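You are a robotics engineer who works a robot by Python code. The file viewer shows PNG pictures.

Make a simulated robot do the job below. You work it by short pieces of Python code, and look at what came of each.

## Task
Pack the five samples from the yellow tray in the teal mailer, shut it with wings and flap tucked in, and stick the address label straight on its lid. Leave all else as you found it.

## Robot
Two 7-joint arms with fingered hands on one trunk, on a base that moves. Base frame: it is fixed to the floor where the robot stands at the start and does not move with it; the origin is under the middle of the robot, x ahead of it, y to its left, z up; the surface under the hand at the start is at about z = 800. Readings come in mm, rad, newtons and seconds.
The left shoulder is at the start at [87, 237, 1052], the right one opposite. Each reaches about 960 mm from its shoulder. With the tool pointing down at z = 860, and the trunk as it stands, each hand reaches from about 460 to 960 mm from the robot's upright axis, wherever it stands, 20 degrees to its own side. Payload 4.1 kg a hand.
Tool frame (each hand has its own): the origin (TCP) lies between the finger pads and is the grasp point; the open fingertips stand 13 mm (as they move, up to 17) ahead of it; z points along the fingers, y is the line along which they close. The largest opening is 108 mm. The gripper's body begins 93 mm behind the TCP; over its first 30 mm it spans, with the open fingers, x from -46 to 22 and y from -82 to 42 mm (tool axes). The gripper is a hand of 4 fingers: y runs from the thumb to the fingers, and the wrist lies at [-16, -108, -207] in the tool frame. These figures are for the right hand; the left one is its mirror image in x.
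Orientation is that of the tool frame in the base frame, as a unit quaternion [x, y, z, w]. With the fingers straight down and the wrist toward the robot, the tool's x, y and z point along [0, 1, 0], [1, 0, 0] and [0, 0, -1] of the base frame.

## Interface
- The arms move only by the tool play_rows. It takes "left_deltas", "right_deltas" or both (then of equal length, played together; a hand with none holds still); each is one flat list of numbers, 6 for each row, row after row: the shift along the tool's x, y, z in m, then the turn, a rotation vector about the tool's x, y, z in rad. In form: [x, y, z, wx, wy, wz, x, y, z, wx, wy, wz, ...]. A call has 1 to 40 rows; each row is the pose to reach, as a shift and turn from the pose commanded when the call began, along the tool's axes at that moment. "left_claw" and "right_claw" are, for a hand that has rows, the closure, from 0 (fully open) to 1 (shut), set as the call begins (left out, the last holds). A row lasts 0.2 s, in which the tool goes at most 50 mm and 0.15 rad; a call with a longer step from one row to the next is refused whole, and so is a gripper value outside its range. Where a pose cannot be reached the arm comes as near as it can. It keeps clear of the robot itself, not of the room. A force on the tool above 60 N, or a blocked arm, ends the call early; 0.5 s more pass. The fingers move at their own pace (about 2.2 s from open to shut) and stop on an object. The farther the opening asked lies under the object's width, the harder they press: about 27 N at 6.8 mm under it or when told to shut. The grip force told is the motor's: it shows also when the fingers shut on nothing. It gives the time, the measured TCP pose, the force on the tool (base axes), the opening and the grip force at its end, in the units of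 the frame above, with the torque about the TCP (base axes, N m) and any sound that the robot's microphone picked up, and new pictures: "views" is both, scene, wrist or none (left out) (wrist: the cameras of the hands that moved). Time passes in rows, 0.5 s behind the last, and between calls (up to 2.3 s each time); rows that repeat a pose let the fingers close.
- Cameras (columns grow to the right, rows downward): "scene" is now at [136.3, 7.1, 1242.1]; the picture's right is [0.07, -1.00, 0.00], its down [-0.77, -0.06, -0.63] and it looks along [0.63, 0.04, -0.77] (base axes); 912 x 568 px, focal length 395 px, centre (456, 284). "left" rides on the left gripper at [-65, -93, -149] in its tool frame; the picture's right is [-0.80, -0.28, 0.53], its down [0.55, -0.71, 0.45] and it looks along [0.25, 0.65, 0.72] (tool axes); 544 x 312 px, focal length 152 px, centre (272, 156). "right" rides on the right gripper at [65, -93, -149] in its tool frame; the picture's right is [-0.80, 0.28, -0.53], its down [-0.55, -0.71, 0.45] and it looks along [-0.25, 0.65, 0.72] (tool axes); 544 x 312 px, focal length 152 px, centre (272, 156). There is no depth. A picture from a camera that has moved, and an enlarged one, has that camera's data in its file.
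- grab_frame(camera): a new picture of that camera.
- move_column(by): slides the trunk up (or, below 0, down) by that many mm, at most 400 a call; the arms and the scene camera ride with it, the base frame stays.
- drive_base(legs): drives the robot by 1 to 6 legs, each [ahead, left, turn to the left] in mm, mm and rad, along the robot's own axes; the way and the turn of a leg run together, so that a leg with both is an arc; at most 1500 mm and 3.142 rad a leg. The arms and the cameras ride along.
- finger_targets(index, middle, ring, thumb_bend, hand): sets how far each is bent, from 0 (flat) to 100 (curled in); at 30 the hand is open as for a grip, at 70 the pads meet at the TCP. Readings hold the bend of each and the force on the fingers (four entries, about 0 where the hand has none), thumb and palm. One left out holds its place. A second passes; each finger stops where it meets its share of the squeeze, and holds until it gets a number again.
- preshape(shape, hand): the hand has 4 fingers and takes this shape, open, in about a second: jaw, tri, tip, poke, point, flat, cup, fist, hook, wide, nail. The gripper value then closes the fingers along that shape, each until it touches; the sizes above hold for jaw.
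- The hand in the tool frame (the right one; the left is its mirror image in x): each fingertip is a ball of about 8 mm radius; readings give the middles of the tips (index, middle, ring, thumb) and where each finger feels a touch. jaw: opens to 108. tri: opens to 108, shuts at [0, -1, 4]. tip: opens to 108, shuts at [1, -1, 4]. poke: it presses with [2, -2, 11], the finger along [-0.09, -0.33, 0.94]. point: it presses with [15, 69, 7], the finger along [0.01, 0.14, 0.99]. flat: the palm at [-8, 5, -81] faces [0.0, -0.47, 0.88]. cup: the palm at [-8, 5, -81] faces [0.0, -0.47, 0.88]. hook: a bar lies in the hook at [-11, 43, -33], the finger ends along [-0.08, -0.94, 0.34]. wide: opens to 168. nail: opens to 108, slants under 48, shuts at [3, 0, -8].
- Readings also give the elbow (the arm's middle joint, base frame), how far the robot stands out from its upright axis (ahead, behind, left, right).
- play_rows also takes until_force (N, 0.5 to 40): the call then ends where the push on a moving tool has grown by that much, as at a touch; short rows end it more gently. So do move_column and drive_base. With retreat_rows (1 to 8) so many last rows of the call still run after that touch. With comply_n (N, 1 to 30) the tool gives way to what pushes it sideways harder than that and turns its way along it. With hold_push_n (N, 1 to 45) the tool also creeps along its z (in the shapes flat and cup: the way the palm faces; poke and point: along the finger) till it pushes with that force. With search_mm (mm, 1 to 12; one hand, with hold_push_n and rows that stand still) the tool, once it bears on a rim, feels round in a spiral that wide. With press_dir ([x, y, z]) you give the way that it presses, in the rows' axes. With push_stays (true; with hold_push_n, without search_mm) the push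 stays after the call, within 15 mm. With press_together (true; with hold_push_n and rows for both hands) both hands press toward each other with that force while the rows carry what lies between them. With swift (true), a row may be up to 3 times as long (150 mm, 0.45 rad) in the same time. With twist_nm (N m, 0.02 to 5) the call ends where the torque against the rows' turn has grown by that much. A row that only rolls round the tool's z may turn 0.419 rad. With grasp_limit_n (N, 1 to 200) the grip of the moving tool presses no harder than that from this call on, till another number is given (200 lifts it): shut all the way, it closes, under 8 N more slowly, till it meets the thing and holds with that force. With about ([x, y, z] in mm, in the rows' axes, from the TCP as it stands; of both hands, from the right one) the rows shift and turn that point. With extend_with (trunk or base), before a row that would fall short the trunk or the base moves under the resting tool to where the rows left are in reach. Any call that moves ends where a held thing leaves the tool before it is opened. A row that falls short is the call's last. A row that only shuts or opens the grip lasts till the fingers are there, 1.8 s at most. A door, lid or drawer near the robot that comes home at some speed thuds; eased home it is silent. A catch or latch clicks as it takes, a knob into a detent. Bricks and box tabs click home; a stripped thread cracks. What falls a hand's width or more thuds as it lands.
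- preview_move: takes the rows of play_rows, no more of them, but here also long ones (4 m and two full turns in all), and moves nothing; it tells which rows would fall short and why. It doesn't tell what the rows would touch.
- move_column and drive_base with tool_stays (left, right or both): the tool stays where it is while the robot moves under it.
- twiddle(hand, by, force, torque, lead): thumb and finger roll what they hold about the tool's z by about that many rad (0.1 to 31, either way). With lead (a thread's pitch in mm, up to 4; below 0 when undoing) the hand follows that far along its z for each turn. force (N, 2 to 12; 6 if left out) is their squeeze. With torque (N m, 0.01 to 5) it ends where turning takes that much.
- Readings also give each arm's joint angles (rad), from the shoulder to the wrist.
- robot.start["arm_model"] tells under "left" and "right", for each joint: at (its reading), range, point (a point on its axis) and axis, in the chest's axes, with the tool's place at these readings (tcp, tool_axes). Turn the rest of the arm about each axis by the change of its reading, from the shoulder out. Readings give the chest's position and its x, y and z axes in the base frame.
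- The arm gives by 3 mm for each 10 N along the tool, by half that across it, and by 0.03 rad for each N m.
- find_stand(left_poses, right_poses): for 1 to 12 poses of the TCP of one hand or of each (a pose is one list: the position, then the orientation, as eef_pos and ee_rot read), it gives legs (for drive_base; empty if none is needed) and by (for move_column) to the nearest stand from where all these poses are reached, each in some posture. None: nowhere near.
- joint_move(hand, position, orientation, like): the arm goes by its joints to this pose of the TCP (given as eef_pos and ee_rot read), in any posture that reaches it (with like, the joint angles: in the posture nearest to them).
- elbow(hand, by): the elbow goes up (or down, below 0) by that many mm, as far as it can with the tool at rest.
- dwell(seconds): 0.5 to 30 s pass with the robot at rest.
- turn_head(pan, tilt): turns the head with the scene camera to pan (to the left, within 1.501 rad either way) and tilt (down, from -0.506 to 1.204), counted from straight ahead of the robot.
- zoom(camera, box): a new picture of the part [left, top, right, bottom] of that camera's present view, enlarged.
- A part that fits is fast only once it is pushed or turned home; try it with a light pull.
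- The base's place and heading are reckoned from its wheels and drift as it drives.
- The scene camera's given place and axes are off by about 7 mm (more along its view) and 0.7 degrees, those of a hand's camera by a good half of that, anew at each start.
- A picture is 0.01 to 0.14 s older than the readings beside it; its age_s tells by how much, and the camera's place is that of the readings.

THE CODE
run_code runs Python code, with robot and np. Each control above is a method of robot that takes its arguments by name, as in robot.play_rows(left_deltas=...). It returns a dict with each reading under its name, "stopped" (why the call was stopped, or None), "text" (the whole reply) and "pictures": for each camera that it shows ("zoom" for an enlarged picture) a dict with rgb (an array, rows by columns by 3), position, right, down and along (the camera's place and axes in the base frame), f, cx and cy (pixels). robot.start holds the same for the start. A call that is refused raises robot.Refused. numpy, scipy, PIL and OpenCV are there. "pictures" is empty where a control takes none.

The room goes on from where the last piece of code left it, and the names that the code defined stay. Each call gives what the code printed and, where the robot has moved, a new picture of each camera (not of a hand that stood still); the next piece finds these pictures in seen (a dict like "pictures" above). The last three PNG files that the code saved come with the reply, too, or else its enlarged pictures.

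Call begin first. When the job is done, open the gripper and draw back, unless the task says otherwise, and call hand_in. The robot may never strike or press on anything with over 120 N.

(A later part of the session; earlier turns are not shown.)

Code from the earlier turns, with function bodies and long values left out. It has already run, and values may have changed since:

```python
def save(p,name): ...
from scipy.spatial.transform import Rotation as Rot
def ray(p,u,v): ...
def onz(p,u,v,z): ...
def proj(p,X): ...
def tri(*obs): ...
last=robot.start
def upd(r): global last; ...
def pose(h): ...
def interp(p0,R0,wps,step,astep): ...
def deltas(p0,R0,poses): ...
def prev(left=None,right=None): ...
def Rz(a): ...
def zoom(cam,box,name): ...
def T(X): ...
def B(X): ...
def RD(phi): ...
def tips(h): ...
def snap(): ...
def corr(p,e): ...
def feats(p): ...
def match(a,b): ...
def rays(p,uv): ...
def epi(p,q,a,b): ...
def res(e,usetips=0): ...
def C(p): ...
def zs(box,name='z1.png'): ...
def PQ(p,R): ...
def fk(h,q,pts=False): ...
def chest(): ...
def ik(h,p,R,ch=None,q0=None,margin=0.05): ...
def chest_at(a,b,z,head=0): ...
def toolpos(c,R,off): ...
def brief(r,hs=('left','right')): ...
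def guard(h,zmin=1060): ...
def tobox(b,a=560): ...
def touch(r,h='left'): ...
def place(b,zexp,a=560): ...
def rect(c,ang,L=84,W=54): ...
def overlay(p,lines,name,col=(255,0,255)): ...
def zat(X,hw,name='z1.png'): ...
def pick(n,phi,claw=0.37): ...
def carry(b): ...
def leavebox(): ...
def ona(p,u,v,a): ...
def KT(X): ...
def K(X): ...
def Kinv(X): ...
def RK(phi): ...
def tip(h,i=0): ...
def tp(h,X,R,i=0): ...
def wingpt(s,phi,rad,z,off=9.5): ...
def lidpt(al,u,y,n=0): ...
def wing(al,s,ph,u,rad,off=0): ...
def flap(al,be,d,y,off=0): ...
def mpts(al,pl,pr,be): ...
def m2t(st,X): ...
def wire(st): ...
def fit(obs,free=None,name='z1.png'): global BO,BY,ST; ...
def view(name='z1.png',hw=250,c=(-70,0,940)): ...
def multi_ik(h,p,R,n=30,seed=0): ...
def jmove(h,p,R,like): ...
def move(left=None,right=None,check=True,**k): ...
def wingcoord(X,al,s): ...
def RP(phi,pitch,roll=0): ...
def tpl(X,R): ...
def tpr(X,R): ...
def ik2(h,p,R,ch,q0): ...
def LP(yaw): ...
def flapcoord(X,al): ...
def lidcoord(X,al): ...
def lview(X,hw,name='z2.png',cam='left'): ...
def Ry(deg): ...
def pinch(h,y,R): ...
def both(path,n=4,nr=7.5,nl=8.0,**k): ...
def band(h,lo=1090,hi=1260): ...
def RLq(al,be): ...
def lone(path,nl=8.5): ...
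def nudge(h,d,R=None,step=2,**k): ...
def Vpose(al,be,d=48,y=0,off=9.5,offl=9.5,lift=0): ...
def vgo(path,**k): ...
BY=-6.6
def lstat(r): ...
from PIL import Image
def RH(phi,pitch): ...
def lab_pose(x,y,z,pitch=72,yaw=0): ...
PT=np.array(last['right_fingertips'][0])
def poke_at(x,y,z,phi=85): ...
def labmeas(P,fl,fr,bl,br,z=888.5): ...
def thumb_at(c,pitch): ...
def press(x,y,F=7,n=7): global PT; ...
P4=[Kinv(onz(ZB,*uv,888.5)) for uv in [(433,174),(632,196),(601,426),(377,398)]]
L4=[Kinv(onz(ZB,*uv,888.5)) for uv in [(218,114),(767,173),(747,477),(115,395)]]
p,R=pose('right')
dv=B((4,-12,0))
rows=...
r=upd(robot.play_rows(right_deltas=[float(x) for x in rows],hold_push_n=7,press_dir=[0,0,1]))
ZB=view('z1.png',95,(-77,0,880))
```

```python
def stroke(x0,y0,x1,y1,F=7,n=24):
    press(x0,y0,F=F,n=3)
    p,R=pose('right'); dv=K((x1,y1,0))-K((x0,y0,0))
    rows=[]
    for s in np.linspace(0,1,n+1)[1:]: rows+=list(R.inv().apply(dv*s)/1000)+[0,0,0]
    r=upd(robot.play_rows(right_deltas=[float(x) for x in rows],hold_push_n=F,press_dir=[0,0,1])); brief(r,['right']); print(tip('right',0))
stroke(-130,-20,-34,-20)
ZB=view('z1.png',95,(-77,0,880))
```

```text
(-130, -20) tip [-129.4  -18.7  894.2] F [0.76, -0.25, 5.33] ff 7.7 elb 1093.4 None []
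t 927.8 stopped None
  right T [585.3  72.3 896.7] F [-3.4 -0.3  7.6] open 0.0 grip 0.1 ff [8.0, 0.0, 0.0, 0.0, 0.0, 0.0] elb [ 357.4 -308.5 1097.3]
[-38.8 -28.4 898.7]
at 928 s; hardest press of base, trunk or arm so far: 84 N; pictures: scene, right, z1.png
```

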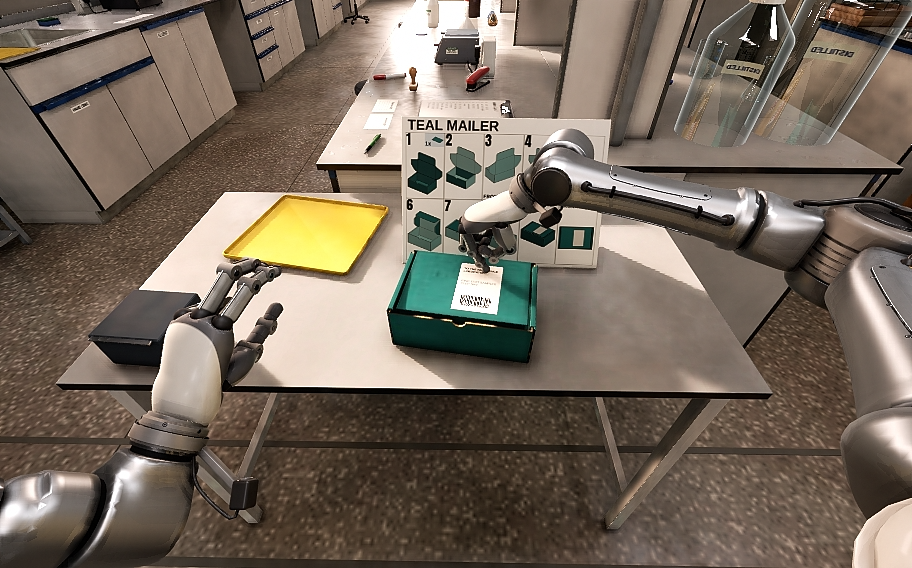

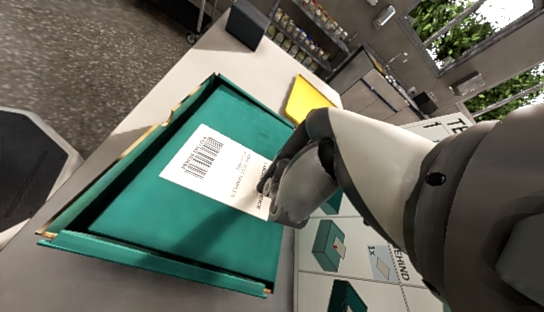

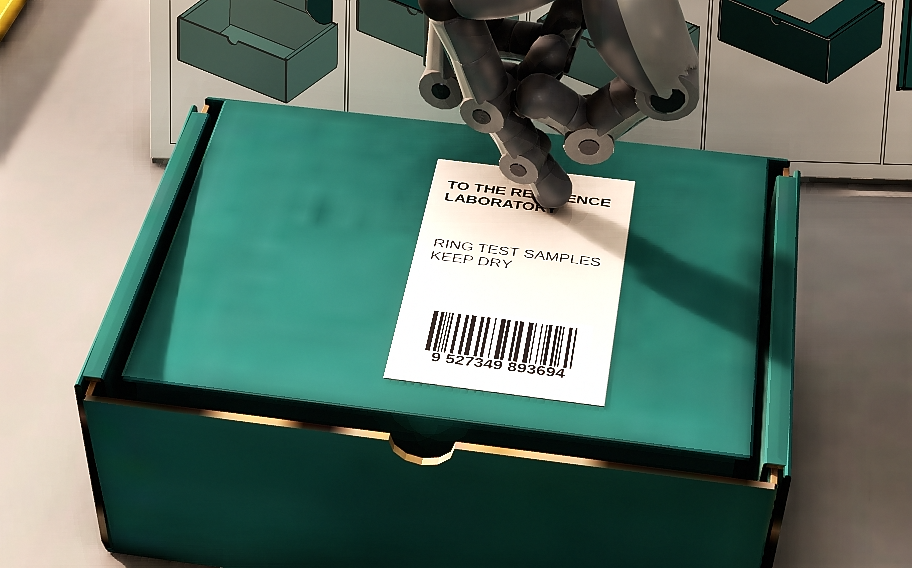

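```python
p,R=pose('right'); dv=K((-30,0,0))-K((0,0,0)); rows=[]
for s in np.linspace(0,1,16)[1:]: rows+=list(R.inv().apply(dv*s)/1000)+[0,0,0]
r=upd(robot.play_rows(right_deltas=[float(x) for x in rows],hold_push_n=6,press_dir=[0,0,1])); brief(r,['right']); print(tip('right',0))
ZB=view('z1.png',95,(-77,0,880))
```

```text
t 931.2 stopped None
  right T [558.6  76.1 895.8] F [1.2 0.  6.1] open 0.0 grip 0.1 ff [5.8, 0.1, 0.0, 0.0, 0.0, 0.1] elb [ 352.1 -317.2 1094.5]
[-65.2 -25.6 895.7]
at 931 s; hardest press of base, trunk or arm so far: 84 N; pictures: scene, right, z1.png
```

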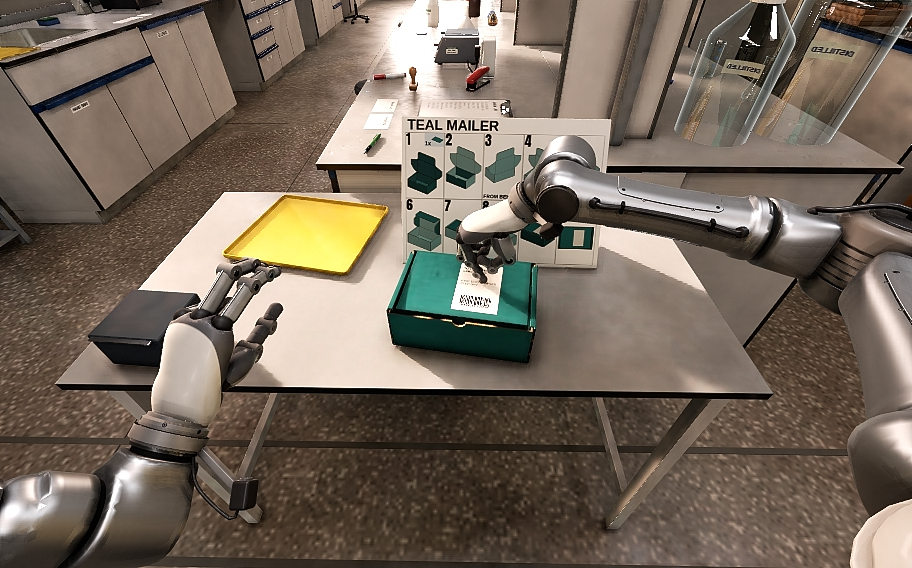

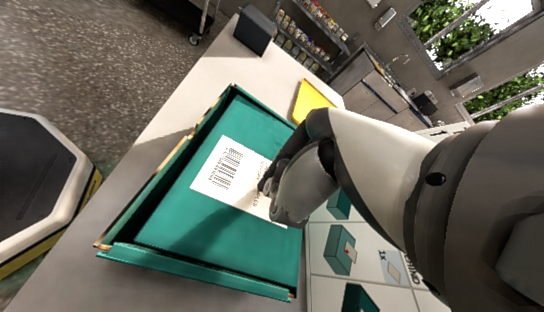

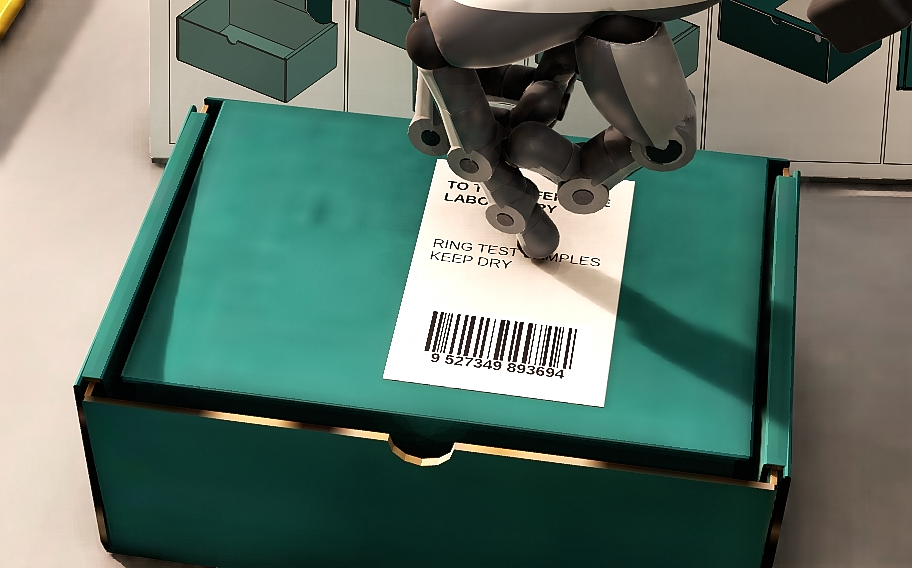

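```python
p,R=pose('right'); r=move(right=[(p+np.array([0,0,25]),R)],step=4); print(r['right_fingertips'])
PT=np.array(last['right_fingertips'][0])
r=move(right=[poke_at(20,-60,960)],step=20); r=upd(robot.dwell(seconds=2))
ZB=view('z1.png',95,(-77,0,880))
ZR=view('z2.png',40,(0,-110,880))
rv=robot.zoom(camera='right',box=[60,80,330,235]); RV=rv['pictures']['zoom']; Image.fromarray(RV['rgb']).resize((1088,624),Image.LANCZOS).save('z3.png')
```

```text
t 933.0 stopped None
  right T [556.5  75.8 917.6] F [ 0.6  1.  -0.5] open 0.0 grip 0.1 ff [0.0, 0.0, 0.0, 0.1, 0.0, 0.1] elb [ 354.6 -317.9 1105.7]
[[3.4, -1.2, 3.2], [-10.0, -3.7, -50.8], [-26.6, -7.8, -59.2], [5.9, -2.5, -43.9]]
t 934.6 stopped None
  right T [634.6  25.6 964. ] F [-0.  -0.2  0.4] open 0.0 grip 0.0 ff [0.1, 0.0, 0.0, 0.0, 0.0, 0.1] elb [ 363.7 -309.4 1128. ]
at 937 s; hardest press of base, trunk or arm so far: 84 N; pictures: scene, right, z1.png, z2.png, z3.png
```

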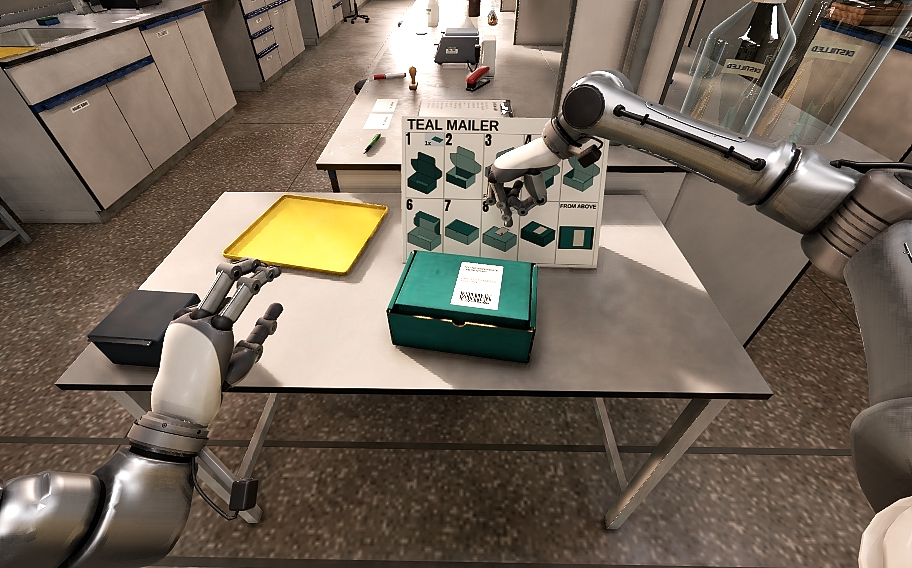

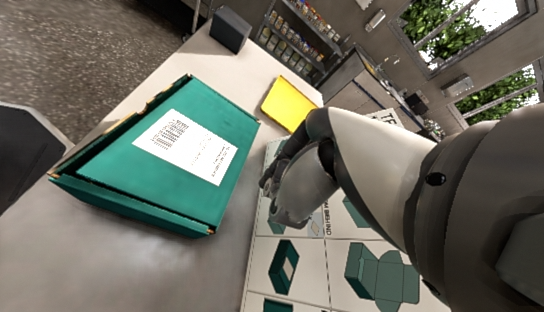

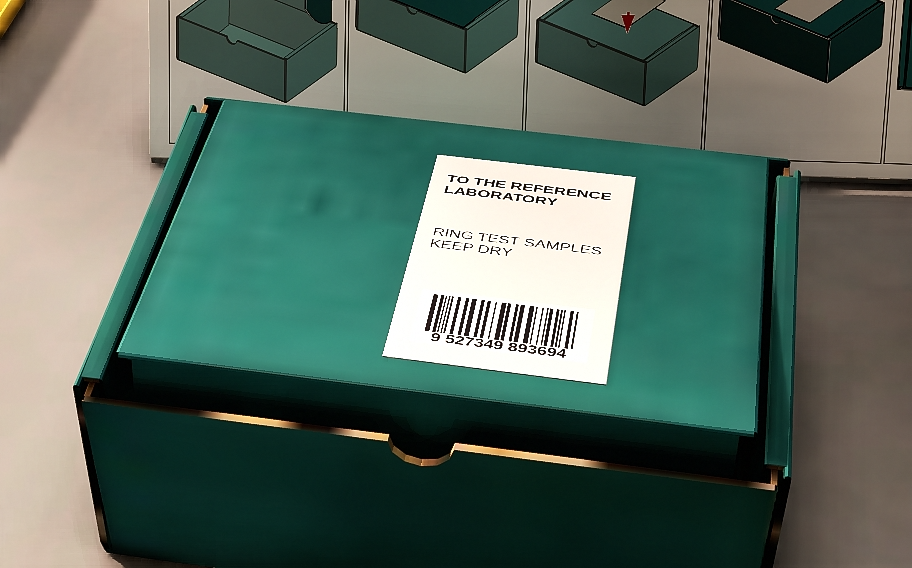

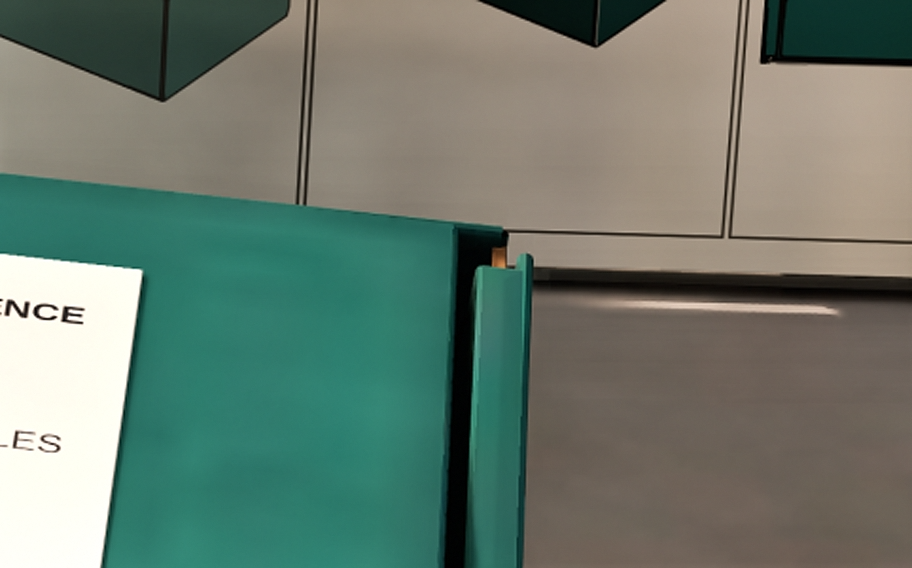

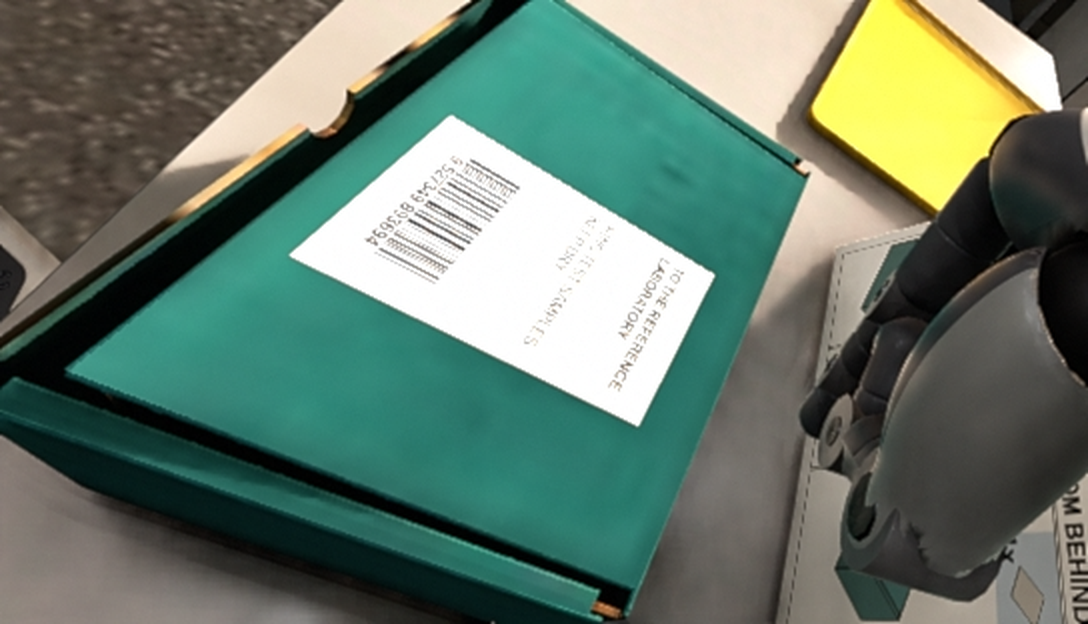

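```python
fit([(ZB,dict(bFL=(107,553),tFL=(74,388),tFR=(791,477),tBL=(192,106),tBR=(798,172)))],name=None)
print('back wall top',Kinv(onz(ZB,207,98,887)),Kinv(onz(ZB,789,160,887)))
r=upd(robot.preshape(shape='poke',hand='left')); PL=np.array(r['left_fingertips'][0]); print(r['left_fingertips'])
def lpoke(x,y,z,pitch=55,phi=-8): R=RH(BY+phi,pitch); return K((x,y,z))-R.apply(PL),R
r=move(left=[lpoke(-215,100,960,66),lpoke(-205,0,900,57)],step=25,astep=0.08); print(r['left_joint angles'])
r=move(left=[lpoke(-185,0,835)],step=10,hold=1,until_force=4); print(r['left_joint angles'],tip('left',0))
ZB=view('z1.png',110,(-100,0,870))
```

```text
state a,b,yaw,lid,wL,wR,flap [621.3  85.   -9.5   0.   90.   90.   90. ] res [-0.6 -0.6  0.3 -0.6  0.5 -0.4 -0.6  1.2  0.3  0.7]
back wall top [  8.1 115.2 887. ] [   7.5 -116.5  887. ]
[[-2.2, 3.9, 4.0], [9.2, -3.6, -44.4], [27.0, -7.6, -52.9], [-7.9, 0.0, -41.0]]
t 940.9 stopped None
  left T [415.2 121.3 899.4] F [ 0.3 -0.4 -1.1] open 0.0 grip 0.0 ff [0.0, 0.0, 0.0, 0.0, 0.1, 0.0] elb [ 37.1 487.4 806.9]
[0.37, 0.342, -0.848, 2.285, 2.688, 0.846, -2.33]
t 944.2 stopped None
  left T [433.9 120.1 833.7] F [-1.3 -0.3 -0.3] open 0.0 grip 0.0 ff [0.1, 0.1, 0.2, 0.0, 0.0, 0.0] elb [ 20.1 478.4 795.2]
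[0.318, 0.325, -0.867, 2.126, 2.588, 0.7, -2.238] [-189.3    0.2  831.6]
at 944 s; hardest press of base, trunk or arm so far: 84 N; pictures: scene, left, z1.png
```

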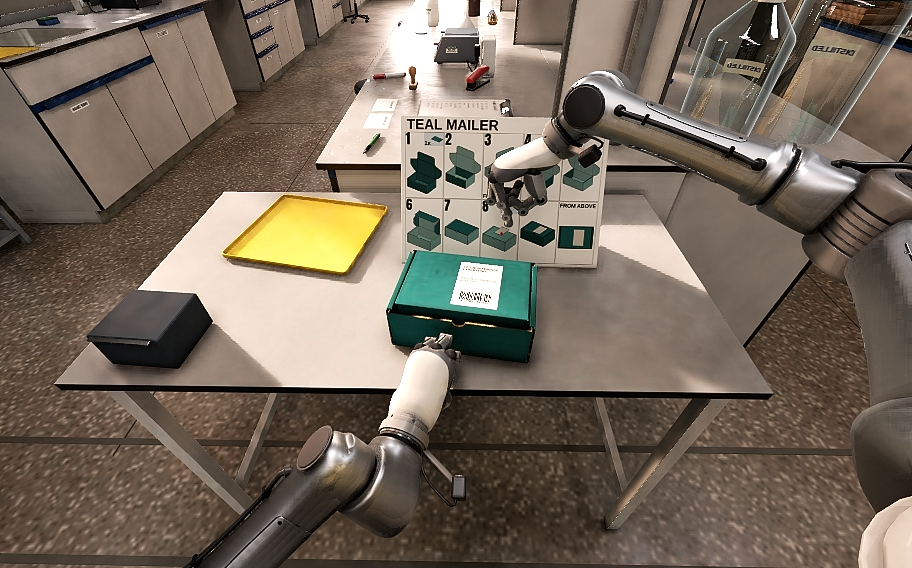

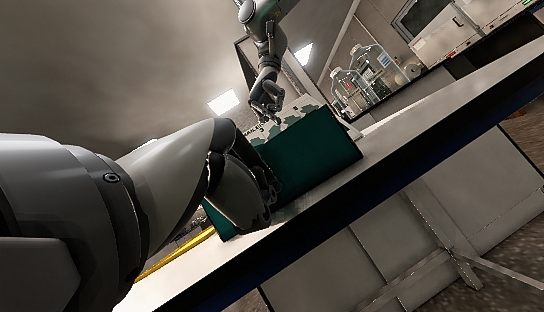

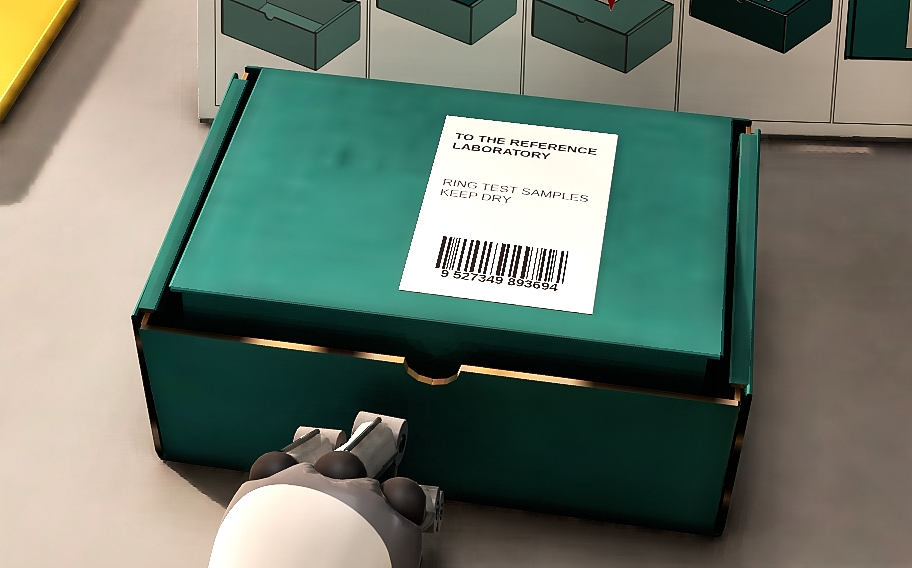

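```python
r=move(left=[lpoke(-165,0,835)],step=3,hold=1,until_force=1.5); touch(r,'left'); print(tip('left',0))
RB=Rot.from_rotvec(np.radians(12)*(K((0,1,0))-K((0,0,0))))*RK(80)
print('finger dir',Kinv(RB.apply([0,0,1]))-Kinv((0,0,0)))
def rpoke(x,y,z): return K((x,y,z))-RB.apply(PT),RB
r=move(right=[rpoke(34,0,935)],step=15); print(r['right_joint angles'])
r=move(right=[rpoke(32,0,874)],step=6,hold=1,until_force=3); print(tip('right',0),r['right_joint angles'])
ZB=view('z1.png',110,(-80,0,880))
```

```text
t 946.3 stopped None
  left T [455.1 115.3 833.5] F [-1.5  0.4  0.6] open 0.0 grip 0.0 ff [0.9, 0.0, 0.0, 0.0, 0.1, 0.1] elb [ 40.2 472.4 802.4]
   ['left_touch: [[-4.5, 2.6, 11.6], -, -, -]'] 0.0 [0.9, 0.0, 0.0, 0.0, 0.1, 0.1]
[-166.5   -0.3  831.9]
finger dir [-0.2 -0.  -1. ]
t 947.8 stopped None
  right T [660.   80.7 938.2] F [0.6 0.4 0.9] open 0.0 grip 0.1 ff [0.1, 0.0, 0.0, 0.0, 0.0, 0.1] elb [ 399.9 -234.2 1114. ]
[1.19, 0.901, -0.89, 1.358, 1.777, -1.232, -0.3]
t 951.8 stopped None
  right T [658.3  78.8 877.7] F [-0.3 -0.   0.9] open 0.0 grip 0.2 ff [0.0, 0.0, 0.1, 0.1, 0.1, 0.1] elb [ 396.7 -235.3 1087.6]
[ 33.4  -0.7 875.3] [1.114, 0.876, -0.925, 1.358, 1.731, -1.148, -0.34]
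at 952 s; hardest press of base, trunk or arm so far: 84 N; pictures: scene, right, left, z1.png
```

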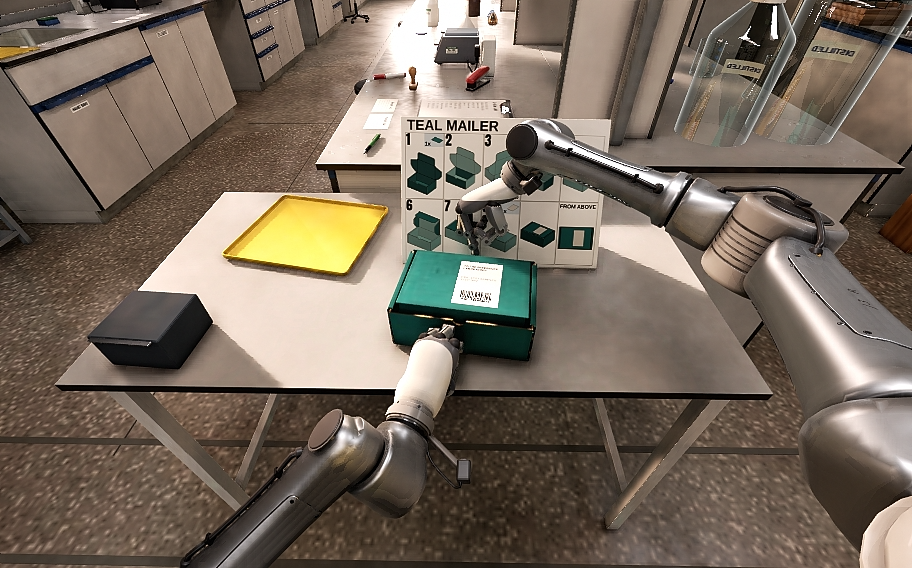

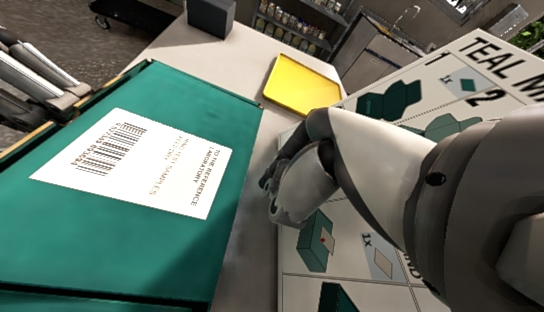

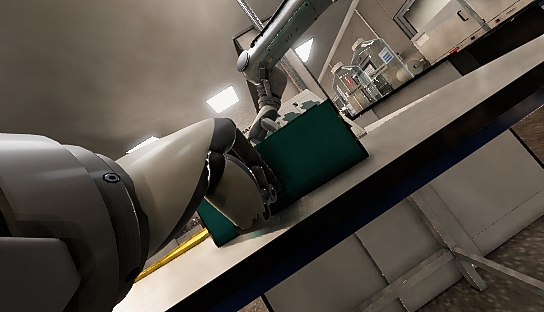

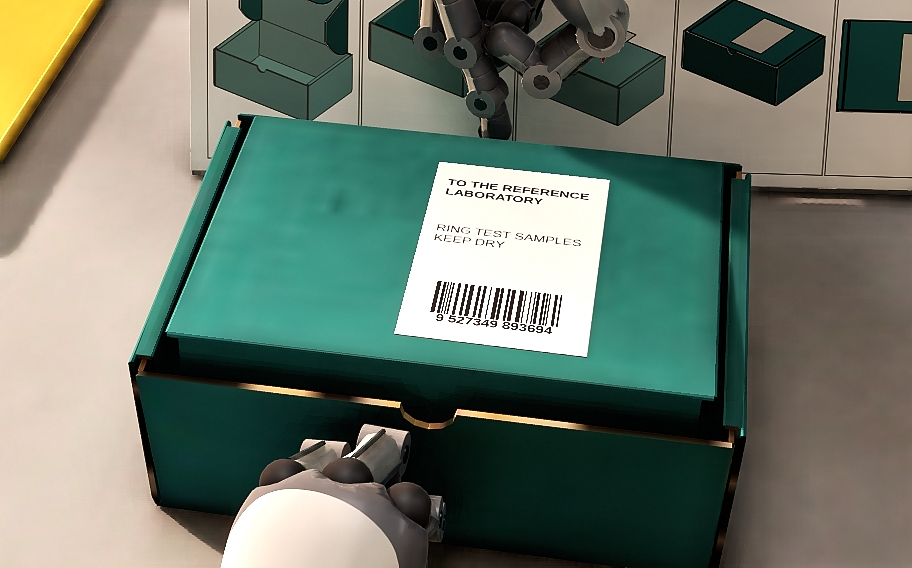

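```python
r=move(left=[lpoke(-169,0,837),lpoke(-169,0,856),lpoke(-166,0,856)],step=4,hold=1,quiet=True); print(tip('left',0),r['left_finger forces'])
r=move(right=[rpoke(4,0,874)],step=1.5,until_force=4); brief(r,['left']); touch(r,'left'); touch(r,'right'); print(tip('right',0),tip('left',0))
ZB=view('z1.png',110,(-80,0,880))
```

```text
[-168.9   -1.1  854.1] [0.0, 0.0, 0.0, 0.0, 0.1, 0.1]
t 958.4 stopped None
  right T [630.9  83.6 877.7] F [ 4.2 -0.9  0.3] open 0.0 grip 0.1 ff [3.7, 0.0, 0.0, 0.0, 0.0, 0.1] elb [ 386.6 -255.9 1082.1]
t 958.4 stopped None
  left T [452.  116.9 855.5] F [-1.9  0.4  0.1] open 0.0 grip 0.0 ff [2.4, 0.0, 0.0, 0.0, 0.0, 0.0] elb [ 51.1 481.3 810.8]
   ['left_touch: [[-5.7, 1.1, 11.3], -, -, -]'] 0.0 [2.4, 0.0, 0.0, 0.0, 0.0, 0.0]
   ['right_touch: [[8.8, -0.2, 2.0], -, -, -]'] 0.0 [3.7, 0.0, 0.0, 0.0, 0.0, 0.1]
[  7.2   2.5 874.5] [-173.3    0.5  852.1]
at 958 s; hardest press of base, trunk or arm so far: 84 N; pictures: scene, right, left, z1.png
```

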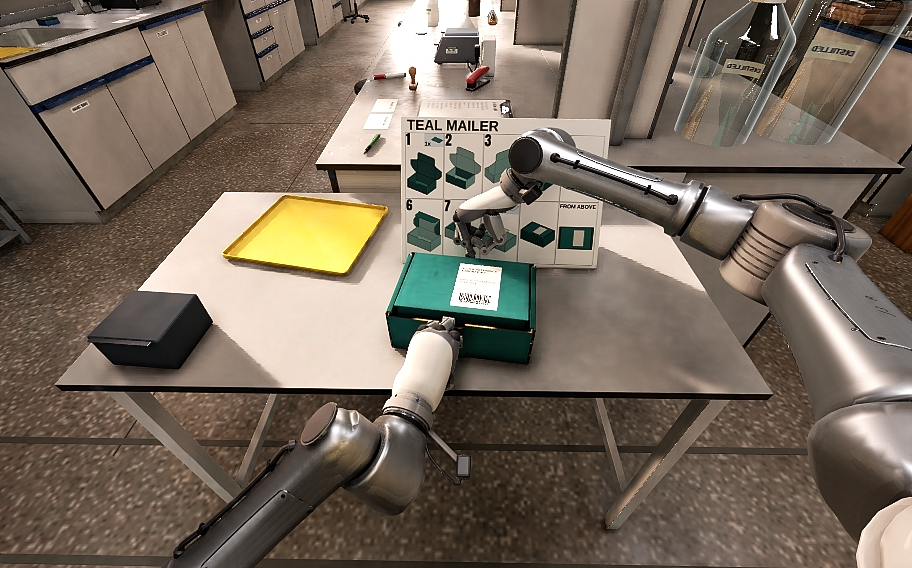

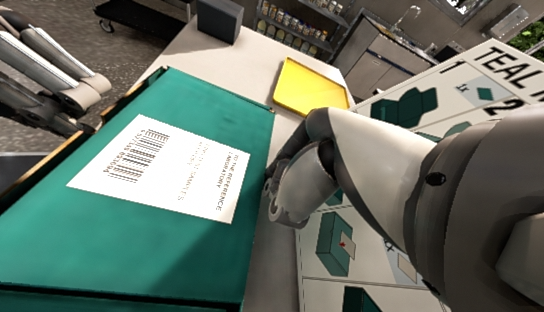

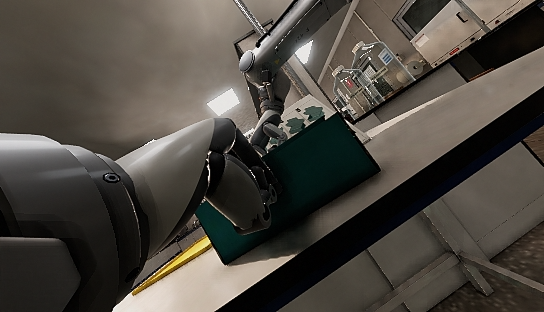

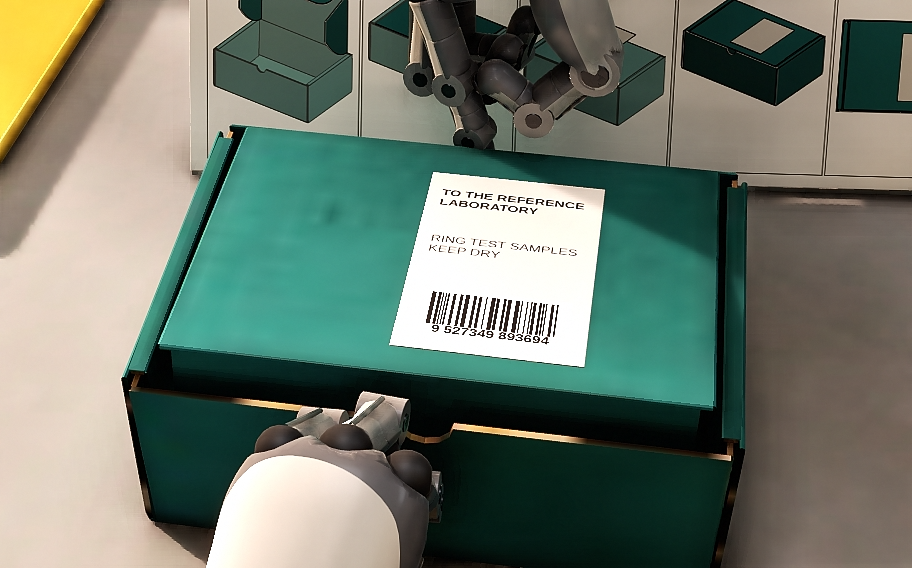

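```python
r=move(right=[rpoke(-7,0,874)],step=1.5,until_force=4); brief(r,['left']); touch(r,'left'); touch(r,'right'); print(tip('right',0),tip('left',0))
ZB=view('z1.png',110,(-80,0,880))
```

```text
t 960.8 stopped stopped in row 9 (right hand): the force on the tool changed by as much as was asked; the commanded pose now lies on the row's line, as far along as the tool got
  right T [622.5  85.4 877.9] F [ 2.6 -1.1  0.5] open 0.0 grip 0.0 ff [3.3, 0.1, 0.0, 0.0, 0.0, 0.0] elb [ 383.3 -261.4 1088.2]
t 960.8 stopped stopped in row 9 (right hand): the force on the tool changed by as much as was asked; the commanded pose now lies on the row's line, as far along as the tool got
  left T [449.2 116.7 854.6] F [-3.4  0.3 -1.6] open 0.0 grip 0.0 ff [3.7, 0.0, 0.0, 0.1, 0.0, 0.0] elb [ 50.1 476.5 804.3]
   ['left_touch: [[-5.2, 5.0, 12.3], -, -, -]'] 0.0 [3.7, 0.0, 0.0, 0.1, 0.0, 0.0]
   ['right_touch: [[7.0, 2.0, 6.0], -, -, -]'] 0.0 [3.3, 0.1, 0.0, 0.0, 0.0, 0.0]
[ -1.    4.9 873.9] [-171.5   -0.2  853.5]
at 961 s; hardest press of base, trunk or arm so far: 84 N; pictures: scene, right, z1.png
```

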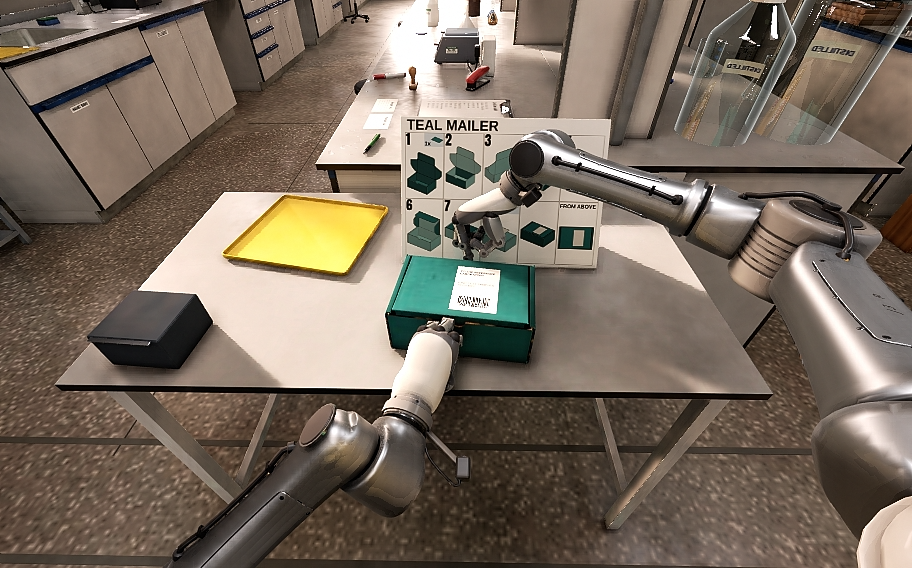

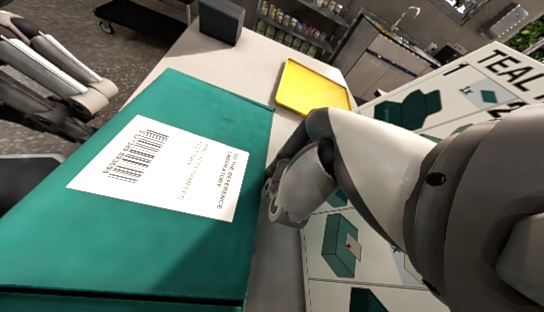

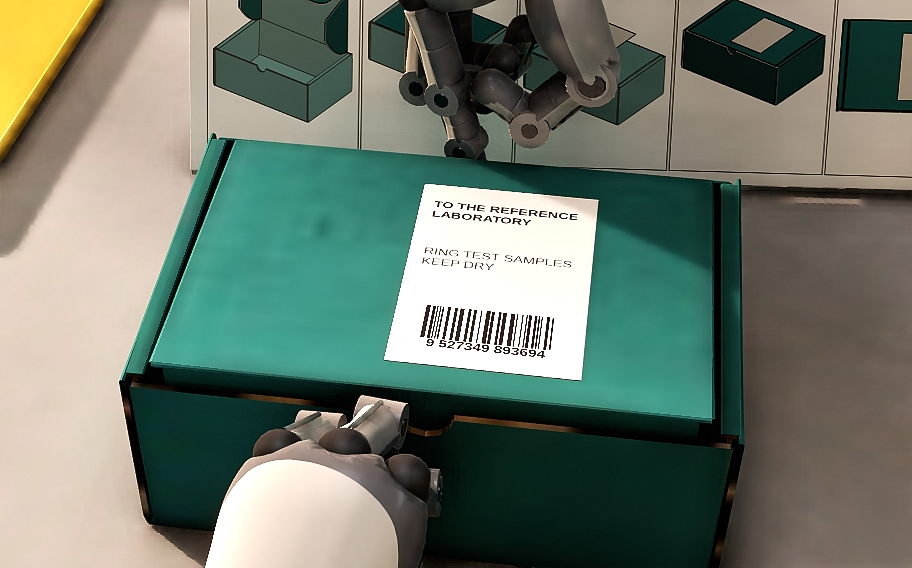

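```python
r=move(right=[rpoke(-10,0,874)],step=1,until_force=2.5); brief(r,['left']); print(tip('right',0),tip('left',0))
r=move(right=[rpoke(22,0,876)],step=4,quiet=True)
r=move(left=[lpoke(-200,0,862)],right=[rpoke(25,0,945)],step=10)
ZB=view('z1.png',110,(-80,0,880))
ZR=view('z2.png',40,(0,-110,880))
```

```text
t 962.3 stopped stopped in row 5 (right hand): the force on the tool changed by as much as was asked; the commanded pose now lies on the row's line, as far along as the tool got
  right T [622.   87.2 877.3] F [ 3.3 -0.3  0.3] open 0.0 grip 0.1 ff [3.2, 0.0, 0.0, 0.0, 0.1, 0.0] elb [ 386.3 -258.3 1086.8]
t 962.3 stopped stopped in row 5 (right hand): the force on the tool changed by as much as was asked; the commanded pose now lies on the row's line, as far along as the tool got
  left T [447.2 117.  854.4] F [-4.1  0.1 -1.6] open 0.0 grip 0.1 ff [3.3, 0.1, 0.0, 0.0, 0.1, 0.0] elb [ 50.  481.  806.3]
[ -2.5   4.7 873.1] [-172.7   -0.1  853.4]
t 966.2 stopped None
  left T [420.7 122.1 863.1] F [-0.3 -1.   0.2] open 0.0 grip 0.1 ff [0.0, 0.0, 0.0, 0.0, 0.0, 0.0] elb [ 30.6 490.1 805.7]
  right T [648.6  79.9 946.2] F [ 0.4 -0.1 -0.2] open 0.0 grip 0.0 ff [0.0, 0.0, 0.0, 0.1, 0.0, 0.0] elb [ 398.9 -242.3 1118.9]
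at 966 s; hardest press of base, trunk or arm so far: 84 N; pictures: scene, right, left, z1.png, z2.png
```

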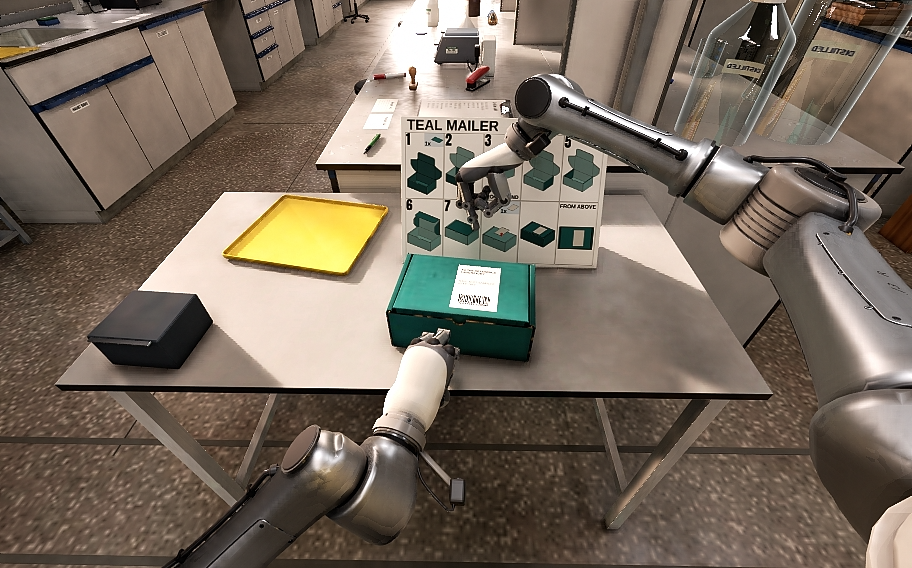

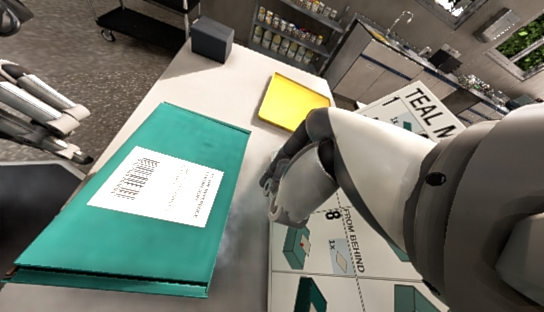

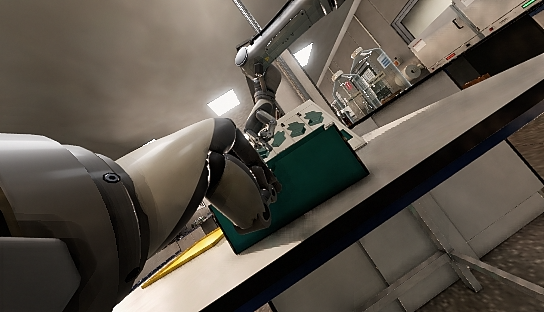

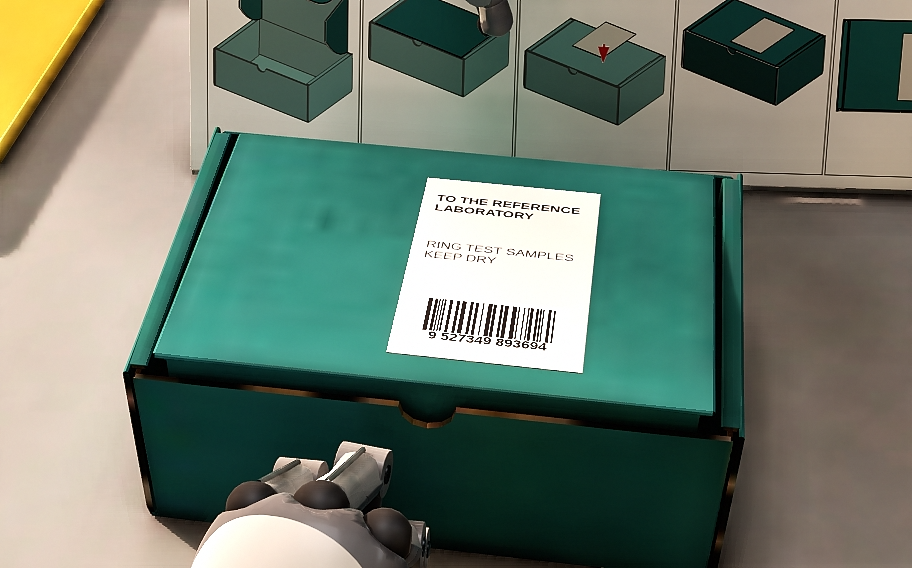

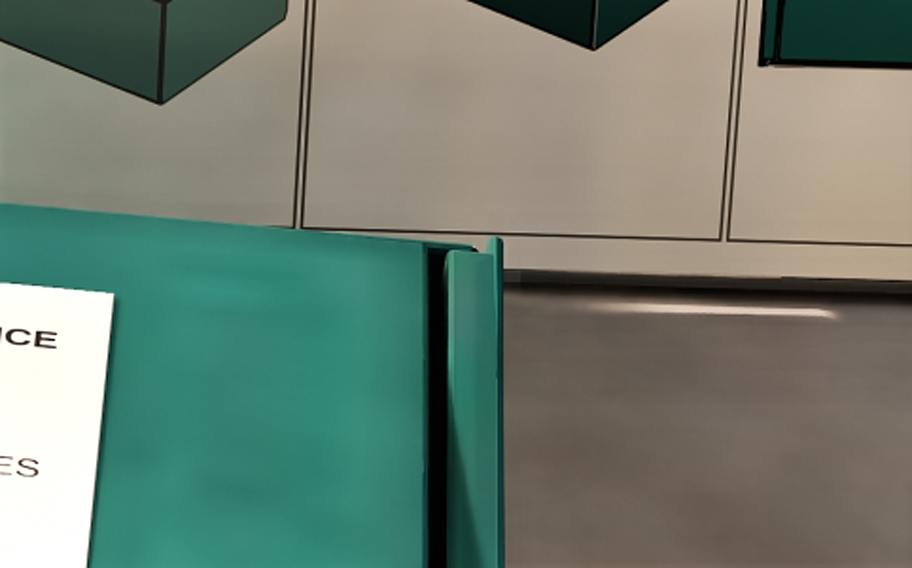

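```python
fit([(ZB,dict(bFL=(153,516),tFL=(124,372),tFR=(745,438),tBL=(217,128),tBR=(741,173)))],name=None)
r=move(left=[lpoke(-235,60,930,62),(B((400,300,1000)),RH(-18,70))],step=20); print(r['left_joint angles'])
PT=np.array(last['right_fingertips'][0])
r=move(right=[poke_at(-128,-5,945)],step=20); band('right',1080,1220)
r=move(right=[poke_at(-130,-5,916)],step=8,quiet=True)
r=move(right=[poke_at(-131,-5,888)],step=2,until_force=5); print(tip('right',0))
r=upd(robot.play_rows(right_deltas=[0]*6*8,hold_push_n=7,press_dir=[0,0,1])); brief(r,['right']); print(tip('right',0))
ZB=view('z1.png',95,(-77,0,880))
```

```text
state a,b,yaw,lid,wL,wR,flap [623.5  88.9  -7.9   0.   90.   90.   90. ] res [-0.6 -0.8  0.4 -0.2  0.4 -0.9 -0.6  1.   0.3  1.3]
t 969.2 stopped None
  left T [ 400.3  300.  1000. ] F [ 0.3  0.  -0.7] open 0.0 grip 0.1 ff [0.0, 0.0, 0.1, 0.1, 0.0, 0.1] elb [-36.3 638.4 890.3]
[0.284, 0.805, -0.487, 2.48, 2.786, 0.56, -2.012]
t 971.8 stopped None
  right T [499.5  98.8 947.8] F [ 0.1 -0.2  0.1] open 0.0 grip 0.0 ff [0.1, 0.0, 0.0, 0.0, 0.0, 0.1] elb [ 351.2 -325.8 1124.9]
t 976.5 stopped stopped in row 14 (right hand): the force on the tool changed by as much as was asked; the commanded pose now lies on the row's line, as far along as the tool got
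  right T [495.7 101.5 898.5] F [-0.5 -0.4  1.7] open 0.0 grip 0.0 ff [1.8, 0.1, 0.0, 0.1, 0.1, 0.0] elb [ 347.4 -323.  1094.1]
[-129.7   -4.6  895.3]
t 978.6 stopped None
  right T [495.4 101.4 898. ] F [ 0.2 -0.7  8.3] open 0.0 grip 0.1 ff [7.9, 0.0, 0.0, 0.0, 0.1, 0.0] elb [ 347.4 -323.  1094.1]
[-130.    -4.7  894.8]
at 979 s; hardest press of base, trunk or arm so far: 84 N; pictures: scene, right, left, z1.png
```

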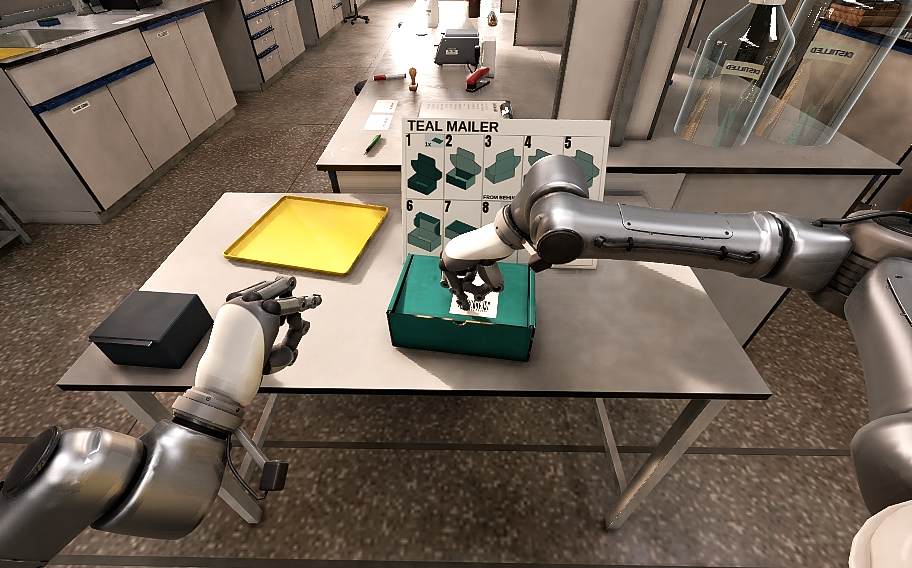

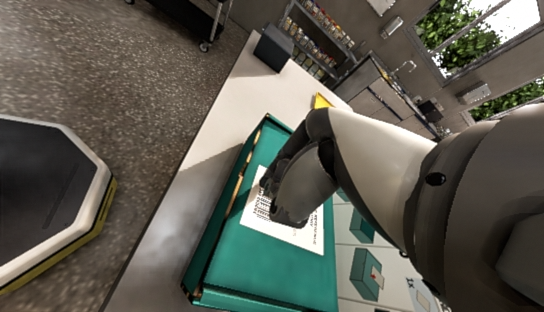

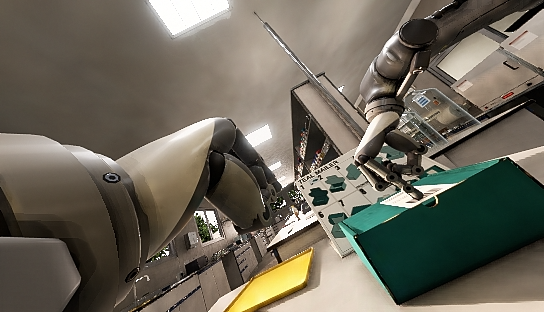

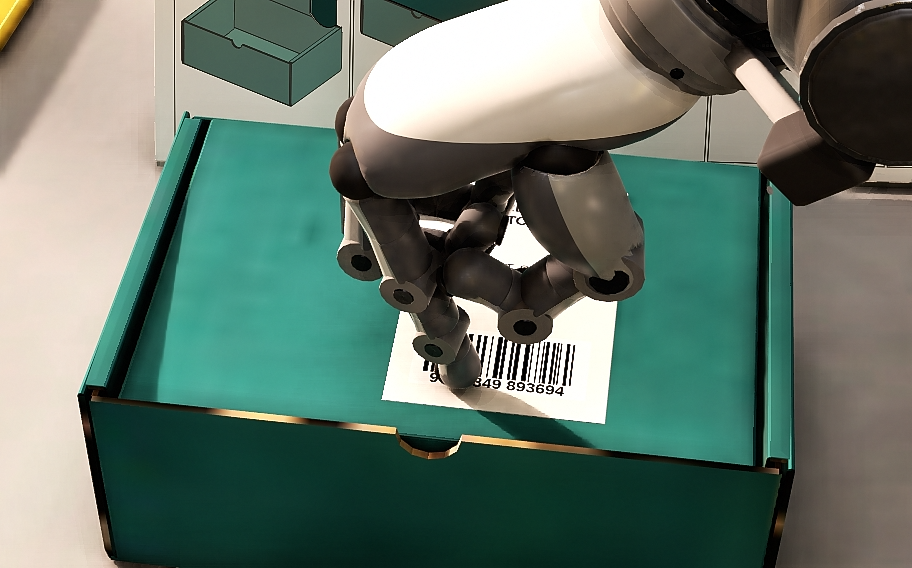

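```python
p,R=pose('right'); r=move(right=[(p+np.array([0,0,20]),R)],step=3,quiet=True)
r=move(right=[poke_at(-90,-190,990)],step=20); r=upd(robot.dwell(seconds=8))
ZB=view('z1.png',95,(-77,0,880))
ZF=view('z2.png',50,(-154,-60,880))
lv=robot.zoom(camera='left',box=[330,130,544,253]); Image.fromarray(lv['pictures']['zoom']['rgb']).resize((1088,624),Image.LANCZOS).save('z3.png')
```

```text
t 983.7 stopped None
  right T [512.3 -87.7 989.9] F [ 0.1 -1.1  0.1] open 0.0 grip 0.0 ff [0.0, 0.0, 0.0, 0.0, 0.1, 0.2] elb [ 243.4 -425.6 1195.9]
at 992 s; hardest press of base, trunk or arm so far: 84 N; pictures: scene, right, z1.png, z2.png, z3.png
```

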